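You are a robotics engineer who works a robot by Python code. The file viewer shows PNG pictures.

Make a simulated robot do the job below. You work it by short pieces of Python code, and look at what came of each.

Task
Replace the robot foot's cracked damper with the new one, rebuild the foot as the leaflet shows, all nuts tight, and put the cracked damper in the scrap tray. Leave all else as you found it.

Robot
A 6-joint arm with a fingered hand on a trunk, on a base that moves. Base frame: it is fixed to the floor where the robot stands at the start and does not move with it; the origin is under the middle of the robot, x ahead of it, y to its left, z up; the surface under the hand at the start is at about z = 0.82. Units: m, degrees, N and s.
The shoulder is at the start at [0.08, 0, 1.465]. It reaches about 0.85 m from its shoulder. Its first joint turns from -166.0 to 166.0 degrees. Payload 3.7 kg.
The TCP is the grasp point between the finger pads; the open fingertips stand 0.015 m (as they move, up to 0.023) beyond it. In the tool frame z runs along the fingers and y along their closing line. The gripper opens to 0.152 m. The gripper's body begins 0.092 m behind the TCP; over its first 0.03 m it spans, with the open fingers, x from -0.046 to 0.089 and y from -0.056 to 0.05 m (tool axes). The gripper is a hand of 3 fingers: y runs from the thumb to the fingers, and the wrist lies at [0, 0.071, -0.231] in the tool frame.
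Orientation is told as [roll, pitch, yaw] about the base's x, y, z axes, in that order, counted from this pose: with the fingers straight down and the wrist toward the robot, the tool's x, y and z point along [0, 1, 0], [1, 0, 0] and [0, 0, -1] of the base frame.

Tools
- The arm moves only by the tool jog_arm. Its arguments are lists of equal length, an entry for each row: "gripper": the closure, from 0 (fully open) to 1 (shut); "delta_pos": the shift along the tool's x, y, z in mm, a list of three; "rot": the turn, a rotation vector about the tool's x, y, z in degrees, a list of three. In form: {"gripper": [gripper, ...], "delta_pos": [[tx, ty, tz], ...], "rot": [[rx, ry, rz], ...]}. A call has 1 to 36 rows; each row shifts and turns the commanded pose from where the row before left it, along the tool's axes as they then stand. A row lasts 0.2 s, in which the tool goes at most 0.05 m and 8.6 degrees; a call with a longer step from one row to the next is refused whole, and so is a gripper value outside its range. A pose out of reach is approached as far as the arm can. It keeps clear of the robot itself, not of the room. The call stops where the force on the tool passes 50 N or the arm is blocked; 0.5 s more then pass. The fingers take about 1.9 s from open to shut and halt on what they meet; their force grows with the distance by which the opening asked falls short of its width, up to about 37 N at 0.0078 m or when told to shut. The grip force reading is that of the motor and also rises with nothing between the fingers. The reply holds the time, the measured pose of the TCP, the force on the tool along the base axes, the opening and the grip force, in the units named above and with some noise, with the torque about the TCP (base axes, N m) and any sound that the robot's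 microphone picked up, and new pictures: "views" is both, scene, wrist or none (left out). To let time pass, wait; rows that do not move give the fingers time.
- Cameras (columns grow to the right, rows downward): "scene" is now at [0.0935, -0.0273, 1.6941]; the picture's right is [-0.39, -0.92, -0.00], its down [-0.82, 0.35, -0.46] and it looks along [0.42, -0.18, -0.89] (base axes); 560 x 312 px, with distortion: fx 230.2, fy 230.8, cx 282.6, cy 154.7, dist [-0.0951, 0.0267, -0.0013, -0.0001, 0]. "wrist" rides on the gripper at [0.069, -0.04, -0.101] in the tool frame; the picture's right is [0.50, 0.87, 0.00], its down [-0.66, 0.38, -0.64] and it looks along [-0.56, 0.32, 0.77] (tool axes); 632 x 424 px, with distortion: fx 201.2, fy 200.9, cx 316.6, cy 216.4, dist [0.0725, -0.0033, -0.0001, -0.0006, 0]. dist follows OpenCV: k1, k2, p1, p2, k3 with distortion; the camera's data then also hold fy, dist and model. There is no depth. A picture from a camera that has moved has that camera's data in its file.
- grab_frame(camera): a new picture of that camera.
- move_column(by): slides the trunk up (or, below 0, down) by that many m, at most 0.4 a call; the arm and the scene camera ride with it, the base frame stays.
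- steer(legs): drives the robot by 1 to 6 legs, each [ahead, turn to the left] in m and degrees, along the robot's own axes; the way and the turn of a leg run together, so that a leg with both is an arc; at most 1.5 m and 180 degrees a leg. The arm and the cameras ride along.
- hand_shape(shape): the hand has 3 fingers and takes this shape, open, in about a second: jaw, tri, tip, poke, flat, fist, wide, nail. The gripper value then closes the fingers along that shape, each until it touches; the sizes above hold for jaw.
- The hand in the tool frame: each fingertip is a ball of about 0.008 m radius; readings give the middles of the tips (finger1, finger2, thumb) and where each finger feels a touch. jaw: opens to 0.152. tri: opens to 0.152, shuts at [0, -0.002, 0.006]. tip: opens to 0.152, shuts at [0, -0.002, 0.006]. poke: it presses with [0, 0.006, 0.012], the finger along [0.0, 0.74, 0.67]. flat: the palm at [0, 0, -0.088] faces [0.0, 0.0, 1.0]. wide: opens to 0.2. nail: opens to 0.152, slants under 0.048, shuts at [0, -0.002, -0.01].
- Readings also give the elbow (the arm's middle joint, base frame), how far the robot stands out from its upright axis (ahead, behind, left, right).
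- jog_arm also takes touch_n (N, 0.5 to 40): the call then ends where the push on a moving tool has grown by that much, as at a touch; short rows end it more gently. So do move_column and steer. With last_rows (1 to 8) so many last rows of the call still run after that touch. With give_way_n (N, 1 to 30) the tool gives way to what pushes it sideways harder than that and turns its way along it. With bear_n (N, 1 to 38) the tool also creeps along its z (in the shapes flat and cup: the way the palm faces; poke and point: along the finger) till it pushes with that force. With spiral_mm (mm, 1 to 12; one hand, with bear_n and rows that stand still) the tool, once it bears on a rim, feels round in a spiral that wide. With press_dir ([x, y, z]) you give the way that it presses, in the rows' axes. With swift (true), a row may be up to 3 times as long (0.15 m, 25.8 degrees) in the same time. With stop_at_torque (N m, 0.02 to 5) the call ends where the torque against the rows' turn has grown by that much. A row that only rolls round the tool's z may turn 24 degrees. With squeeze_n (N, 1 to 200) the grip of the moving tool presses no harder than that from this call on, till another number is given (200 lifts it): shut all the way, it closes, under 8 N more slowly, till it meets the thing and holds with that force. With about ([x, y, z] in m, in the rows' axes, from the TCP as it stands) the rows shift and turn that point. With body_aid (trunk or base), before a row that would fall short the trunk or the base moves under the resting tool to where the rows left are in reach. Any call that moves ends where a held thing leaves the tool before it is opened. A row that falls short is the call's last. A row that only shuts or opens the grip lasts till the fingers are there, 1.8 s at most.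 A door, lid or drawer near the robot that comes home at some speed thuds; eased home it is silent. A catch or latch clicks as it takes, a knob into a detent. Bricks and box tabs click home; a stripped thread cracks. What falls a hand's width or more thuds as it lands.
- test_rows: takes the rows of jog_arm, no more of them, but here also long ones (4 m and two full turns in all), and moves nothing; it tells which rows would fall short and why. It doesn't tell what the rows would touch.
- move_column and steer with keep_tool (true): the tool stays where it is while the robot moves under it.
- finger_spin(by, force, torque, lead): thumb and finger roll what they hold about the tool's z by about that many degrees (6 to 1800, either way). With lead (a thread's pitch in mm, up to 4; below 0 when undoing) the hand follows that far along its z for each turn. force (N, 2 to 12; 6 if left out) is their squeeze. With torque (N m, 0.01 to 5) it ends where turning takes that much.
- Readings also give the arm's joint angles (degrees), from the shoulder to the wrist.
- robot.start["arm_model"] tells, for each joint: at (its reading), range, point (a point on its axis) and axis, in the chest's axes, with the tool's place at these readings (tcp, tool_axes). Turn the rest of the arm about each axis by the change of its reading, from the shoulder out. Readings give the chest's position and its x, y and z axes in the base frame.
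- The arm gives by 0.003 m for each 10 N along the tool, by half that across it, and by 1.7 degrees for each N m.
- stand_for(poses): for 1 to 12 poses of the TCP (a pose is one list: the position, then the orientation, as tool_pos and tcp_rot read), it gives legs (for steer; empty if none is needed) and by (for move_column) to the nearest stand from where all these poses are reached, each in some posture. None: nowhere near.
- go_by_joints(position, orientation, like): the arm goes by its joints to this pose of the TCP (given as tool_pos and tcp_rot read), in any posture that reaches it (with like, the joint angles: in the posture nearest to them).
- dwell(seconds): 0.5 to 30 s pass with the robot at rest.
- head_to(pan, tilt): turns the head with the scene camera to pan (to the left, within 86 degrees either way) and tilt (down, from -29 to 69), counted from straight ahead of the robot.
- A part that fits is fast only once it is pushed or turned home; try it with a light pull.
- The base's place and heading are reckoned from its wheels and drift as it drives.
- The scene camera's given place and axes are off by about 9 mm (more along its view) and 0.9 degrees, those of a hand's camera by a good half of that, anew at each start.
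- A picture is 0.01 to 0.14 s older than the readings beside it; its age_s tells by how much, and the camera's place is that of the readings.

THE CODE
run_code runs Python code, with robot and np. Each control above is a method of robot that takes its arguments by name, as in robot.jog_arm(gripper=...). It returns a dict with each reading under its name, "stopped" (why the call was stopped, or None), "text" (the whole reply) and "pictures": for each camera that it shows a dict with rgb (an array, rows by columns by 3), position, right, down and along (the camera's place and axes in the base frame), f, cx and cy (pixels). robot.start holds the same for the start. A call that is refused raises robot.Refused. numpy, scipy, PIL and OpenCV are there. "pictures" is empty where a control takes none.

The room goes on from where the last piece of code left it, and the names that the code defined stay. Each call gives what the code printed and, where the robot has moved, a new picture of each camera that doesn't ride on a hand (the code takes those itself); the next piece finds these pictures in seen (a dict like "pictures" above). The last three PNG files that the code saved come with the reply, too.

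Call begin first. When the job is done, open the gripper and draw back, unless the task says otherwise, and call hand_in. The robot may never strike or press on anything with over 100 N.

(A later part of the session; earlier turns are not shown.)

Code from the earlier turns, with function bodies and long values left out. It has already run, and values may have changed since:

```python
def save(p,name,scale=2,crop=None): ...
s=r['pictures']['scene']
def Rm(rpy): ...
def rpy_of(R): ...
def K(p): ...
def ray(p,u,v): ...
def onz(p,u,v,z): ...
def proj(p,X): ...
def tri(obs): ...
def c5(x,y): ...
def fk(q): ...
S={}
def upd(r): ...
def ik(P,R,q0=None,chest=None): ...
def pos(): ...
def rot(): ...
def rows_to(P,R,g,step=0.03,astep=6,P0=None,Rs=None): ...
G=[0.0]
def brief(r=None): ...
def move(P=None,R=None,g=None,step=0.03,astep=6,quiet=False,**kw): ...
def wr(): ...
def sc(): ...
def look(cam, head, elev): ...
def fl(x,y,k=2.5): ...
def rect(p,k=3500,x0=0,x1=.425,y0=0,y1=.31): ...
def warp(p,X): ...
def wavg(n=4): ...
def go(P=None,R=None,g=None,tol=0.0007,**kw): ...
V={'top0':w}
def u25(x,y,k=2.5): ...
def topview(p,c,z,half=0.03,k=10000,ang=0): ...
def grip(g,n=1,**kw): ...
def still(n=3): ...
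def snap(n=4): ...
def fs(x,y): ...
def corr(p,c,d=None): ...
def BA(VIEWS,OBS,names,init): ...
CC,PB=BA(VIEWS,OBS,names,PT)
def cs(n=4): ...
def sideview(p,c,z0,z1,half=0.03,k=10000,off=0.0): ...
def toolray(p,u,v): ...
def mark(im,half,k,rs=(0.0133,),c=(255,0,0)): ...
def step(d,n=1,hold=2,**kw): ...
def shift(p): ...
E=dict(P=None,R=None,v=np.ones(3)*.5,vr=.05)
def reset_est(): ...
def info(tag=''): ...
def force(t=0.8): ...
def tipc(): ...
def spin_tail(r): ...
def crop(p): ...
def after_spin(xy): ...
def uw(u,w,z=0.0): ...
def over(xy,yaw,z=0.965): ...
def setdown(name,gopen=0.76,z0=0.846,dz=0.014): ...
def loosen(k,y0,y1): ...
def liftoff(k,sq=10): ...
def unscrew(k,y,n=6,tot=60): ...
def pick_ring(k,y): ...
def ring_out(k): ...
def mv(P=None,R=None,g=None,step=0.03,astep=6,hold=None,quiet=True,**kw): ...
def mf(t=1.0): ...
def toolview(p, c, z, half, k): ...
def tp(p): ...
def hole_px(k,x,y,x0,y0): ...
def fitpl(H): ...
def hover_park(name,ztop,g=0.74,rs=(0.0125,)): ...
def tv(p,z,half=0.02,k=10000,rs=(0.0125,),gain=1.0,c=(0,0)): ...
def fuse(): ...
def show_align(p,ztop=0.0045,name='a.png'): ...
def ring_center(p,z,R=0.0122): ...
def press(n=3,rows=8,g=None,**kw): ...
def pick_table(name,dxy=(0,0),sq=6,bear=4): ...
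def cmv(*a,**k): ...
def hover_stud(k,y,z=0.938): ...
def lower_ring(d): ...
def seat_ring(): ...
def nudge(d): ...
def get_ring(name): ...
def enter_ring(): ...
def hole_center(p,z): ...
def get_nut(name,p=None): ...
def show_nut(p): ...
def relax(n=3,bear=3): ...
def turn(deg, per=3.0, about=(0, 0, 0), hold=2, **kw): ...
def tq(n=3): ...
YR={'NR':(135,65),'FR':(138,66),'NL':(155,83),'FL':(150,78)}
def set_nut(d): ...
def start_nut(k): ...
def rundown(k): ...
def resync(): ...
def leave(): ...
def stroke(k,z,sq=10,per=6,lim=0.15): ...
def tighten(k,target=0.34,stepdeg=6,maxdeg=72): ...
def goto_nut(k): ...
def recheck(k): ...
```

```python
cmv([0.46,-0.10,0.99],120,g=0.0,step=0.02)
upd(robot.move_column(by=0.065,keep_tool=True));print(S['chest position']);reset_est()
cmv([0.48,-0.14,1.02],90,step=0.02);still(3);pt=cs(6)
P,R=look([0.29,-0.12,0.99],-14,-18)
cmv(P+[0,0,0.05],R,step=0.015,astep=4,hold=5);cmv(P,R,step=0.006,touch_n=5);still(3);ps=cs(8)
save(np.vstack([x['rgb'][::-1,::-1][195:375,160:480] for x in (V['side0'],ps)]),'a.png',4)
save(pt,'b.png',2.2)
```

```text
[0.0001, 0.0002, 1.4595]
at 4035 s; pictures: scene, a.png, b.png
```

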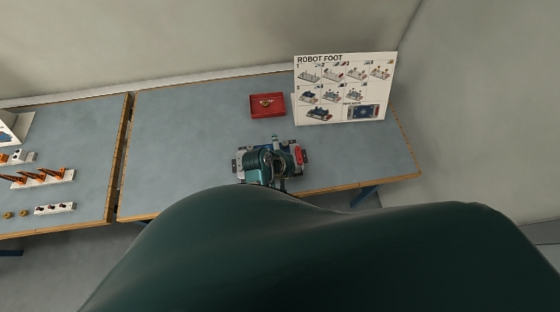

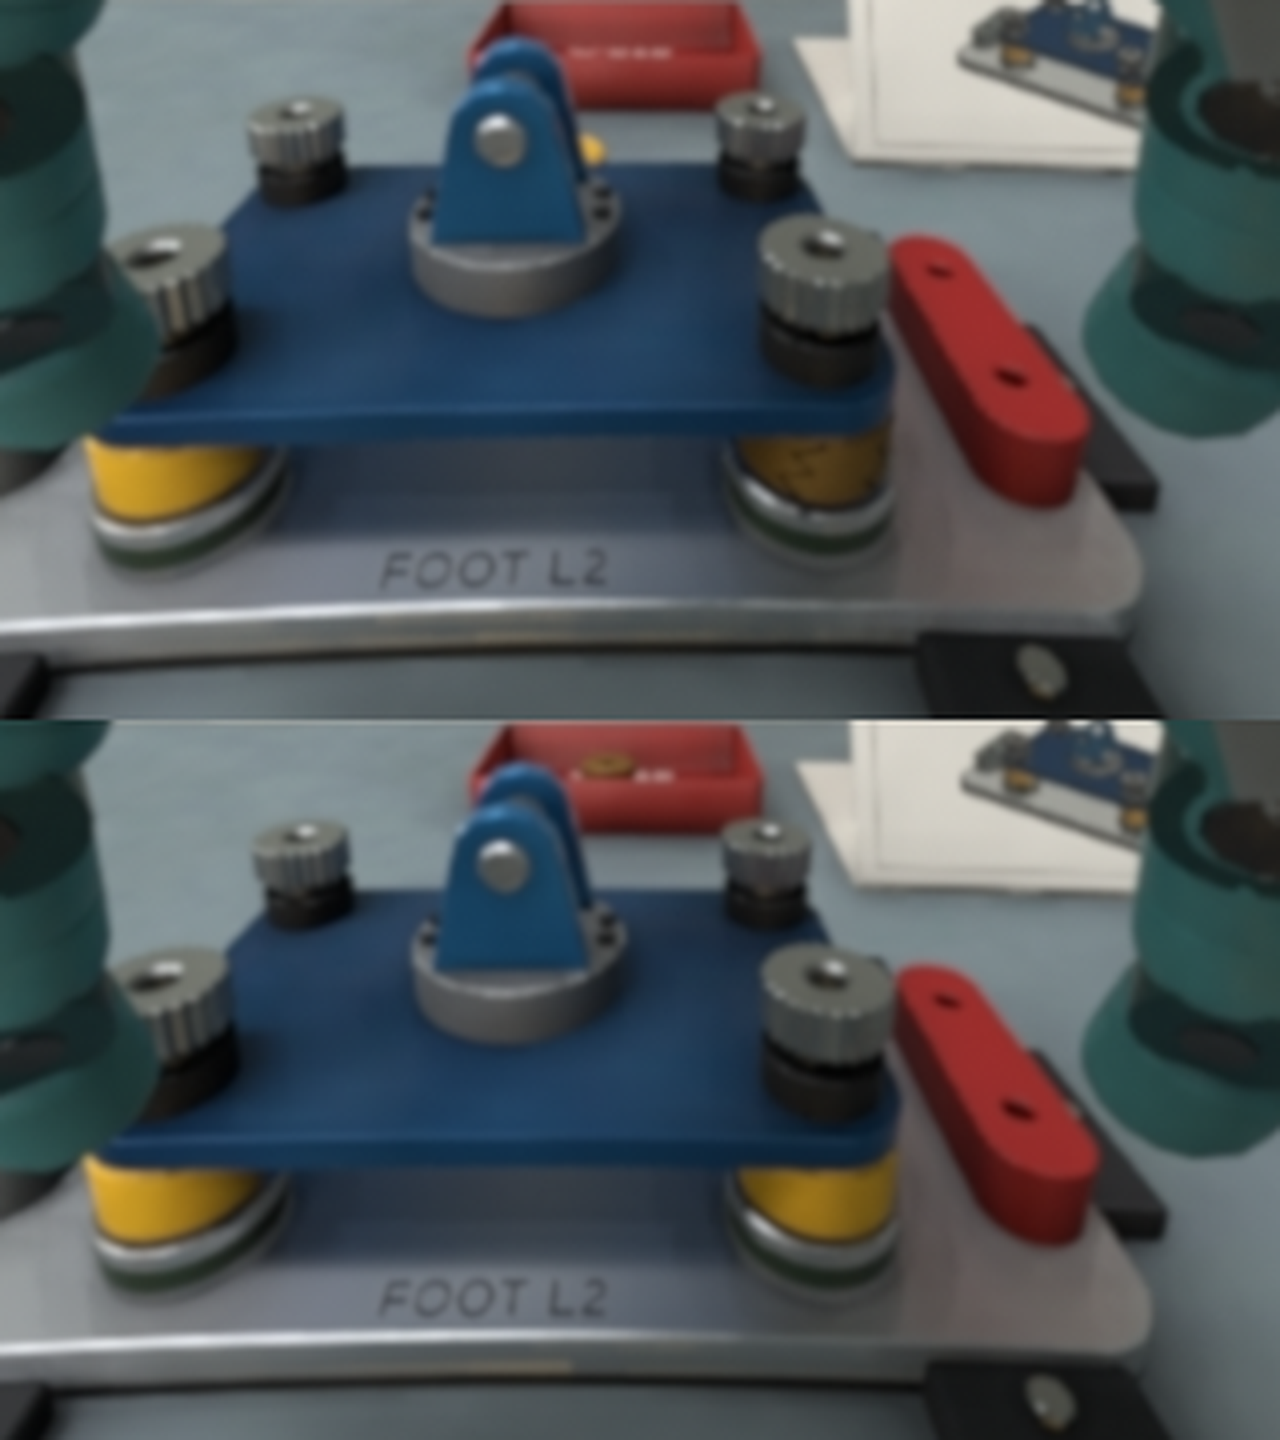

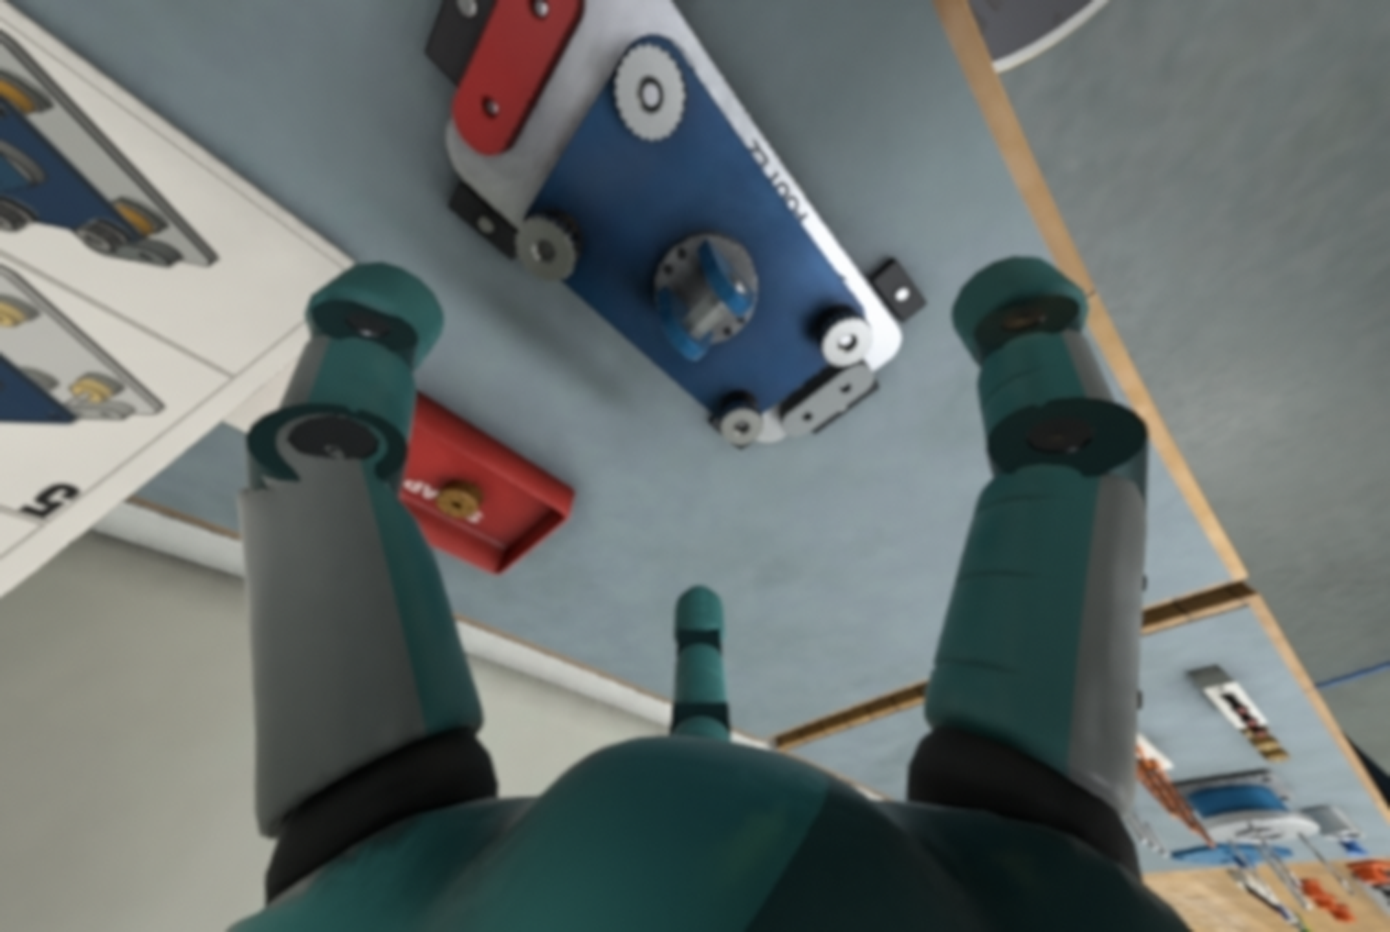

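```python
cmv(E['P']+[0,0,0.05],step=0.01)
cmv([0.40,-0.20,1.0],85,step=0.02,astep=4,hold=5)
print(ik([0.27,-0.44,1.0],Rm([0,0,50])))
cmv([0.27,-0.44,1.0],50,step=0.02,astep=4,hold=5);upd(robot.hand_shape(shape='jaw'));upd(robot.dwell(seconds=2));info()
s2=sc();save(np.hstack([s['rgb'][45:200,200:400],s2['rgb'][45:200,200:400]]),'a.png',4)
```

```text
(array([  58.7,   28.5,    0. ,   80.9,  -37.6,  -93.5, -116.5]), 0.0)
est reset [-0.7  4.8  1. ]
 t 4048.3 est [ 0.2693 -0.4352  1.001 ] pos [0.2693, -0.4353, 1.001] [0.1, 0.1, 50.1] F [0.0, 0.2, 0.0] T [-0.01, 0.01, 0.01] w 0.1513 gf 0.0  []
at 4048 s; pictures: scene, a.png
```

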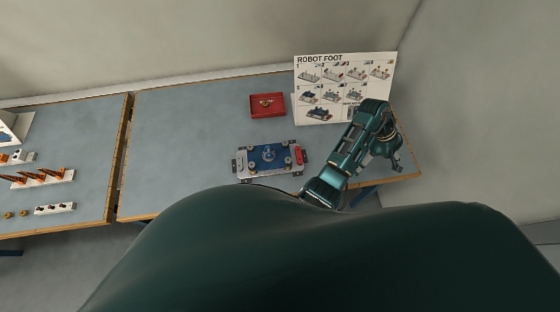

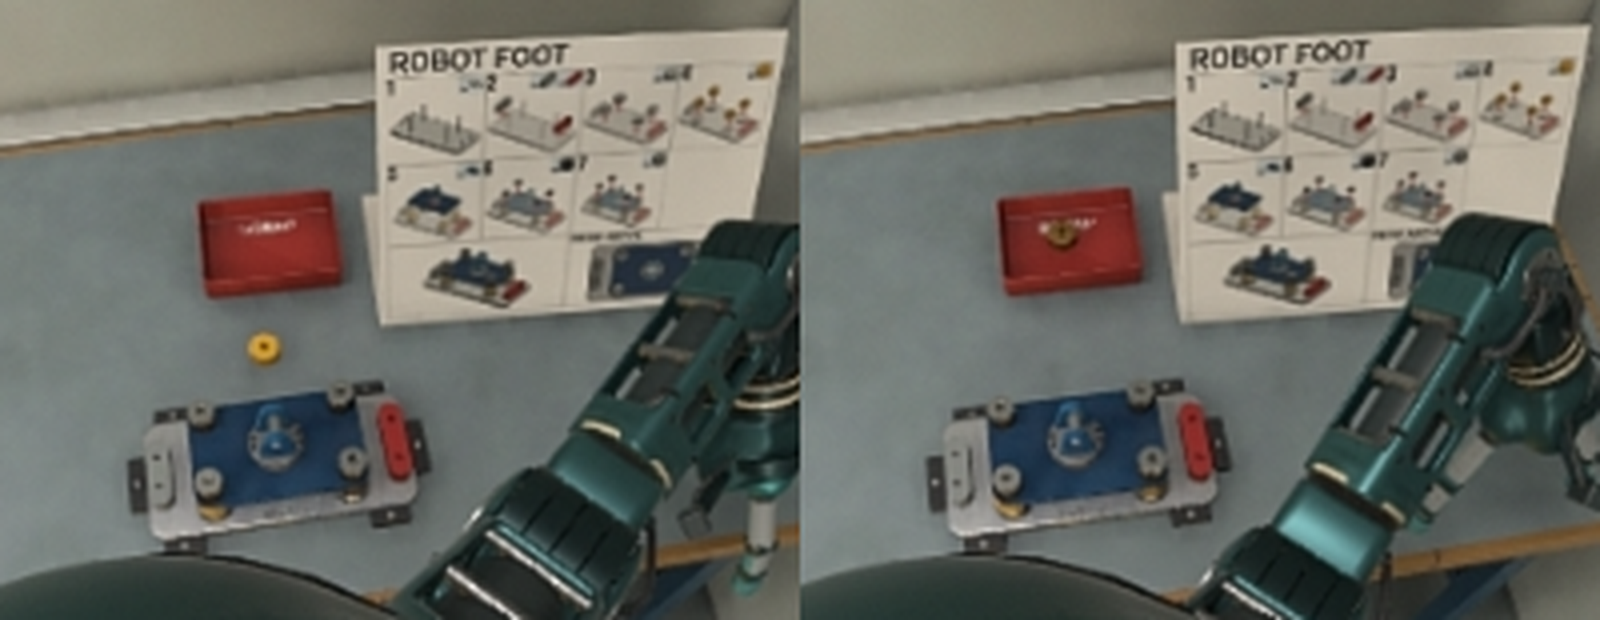

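Request:
hand_in()

```text
Handed in.
```

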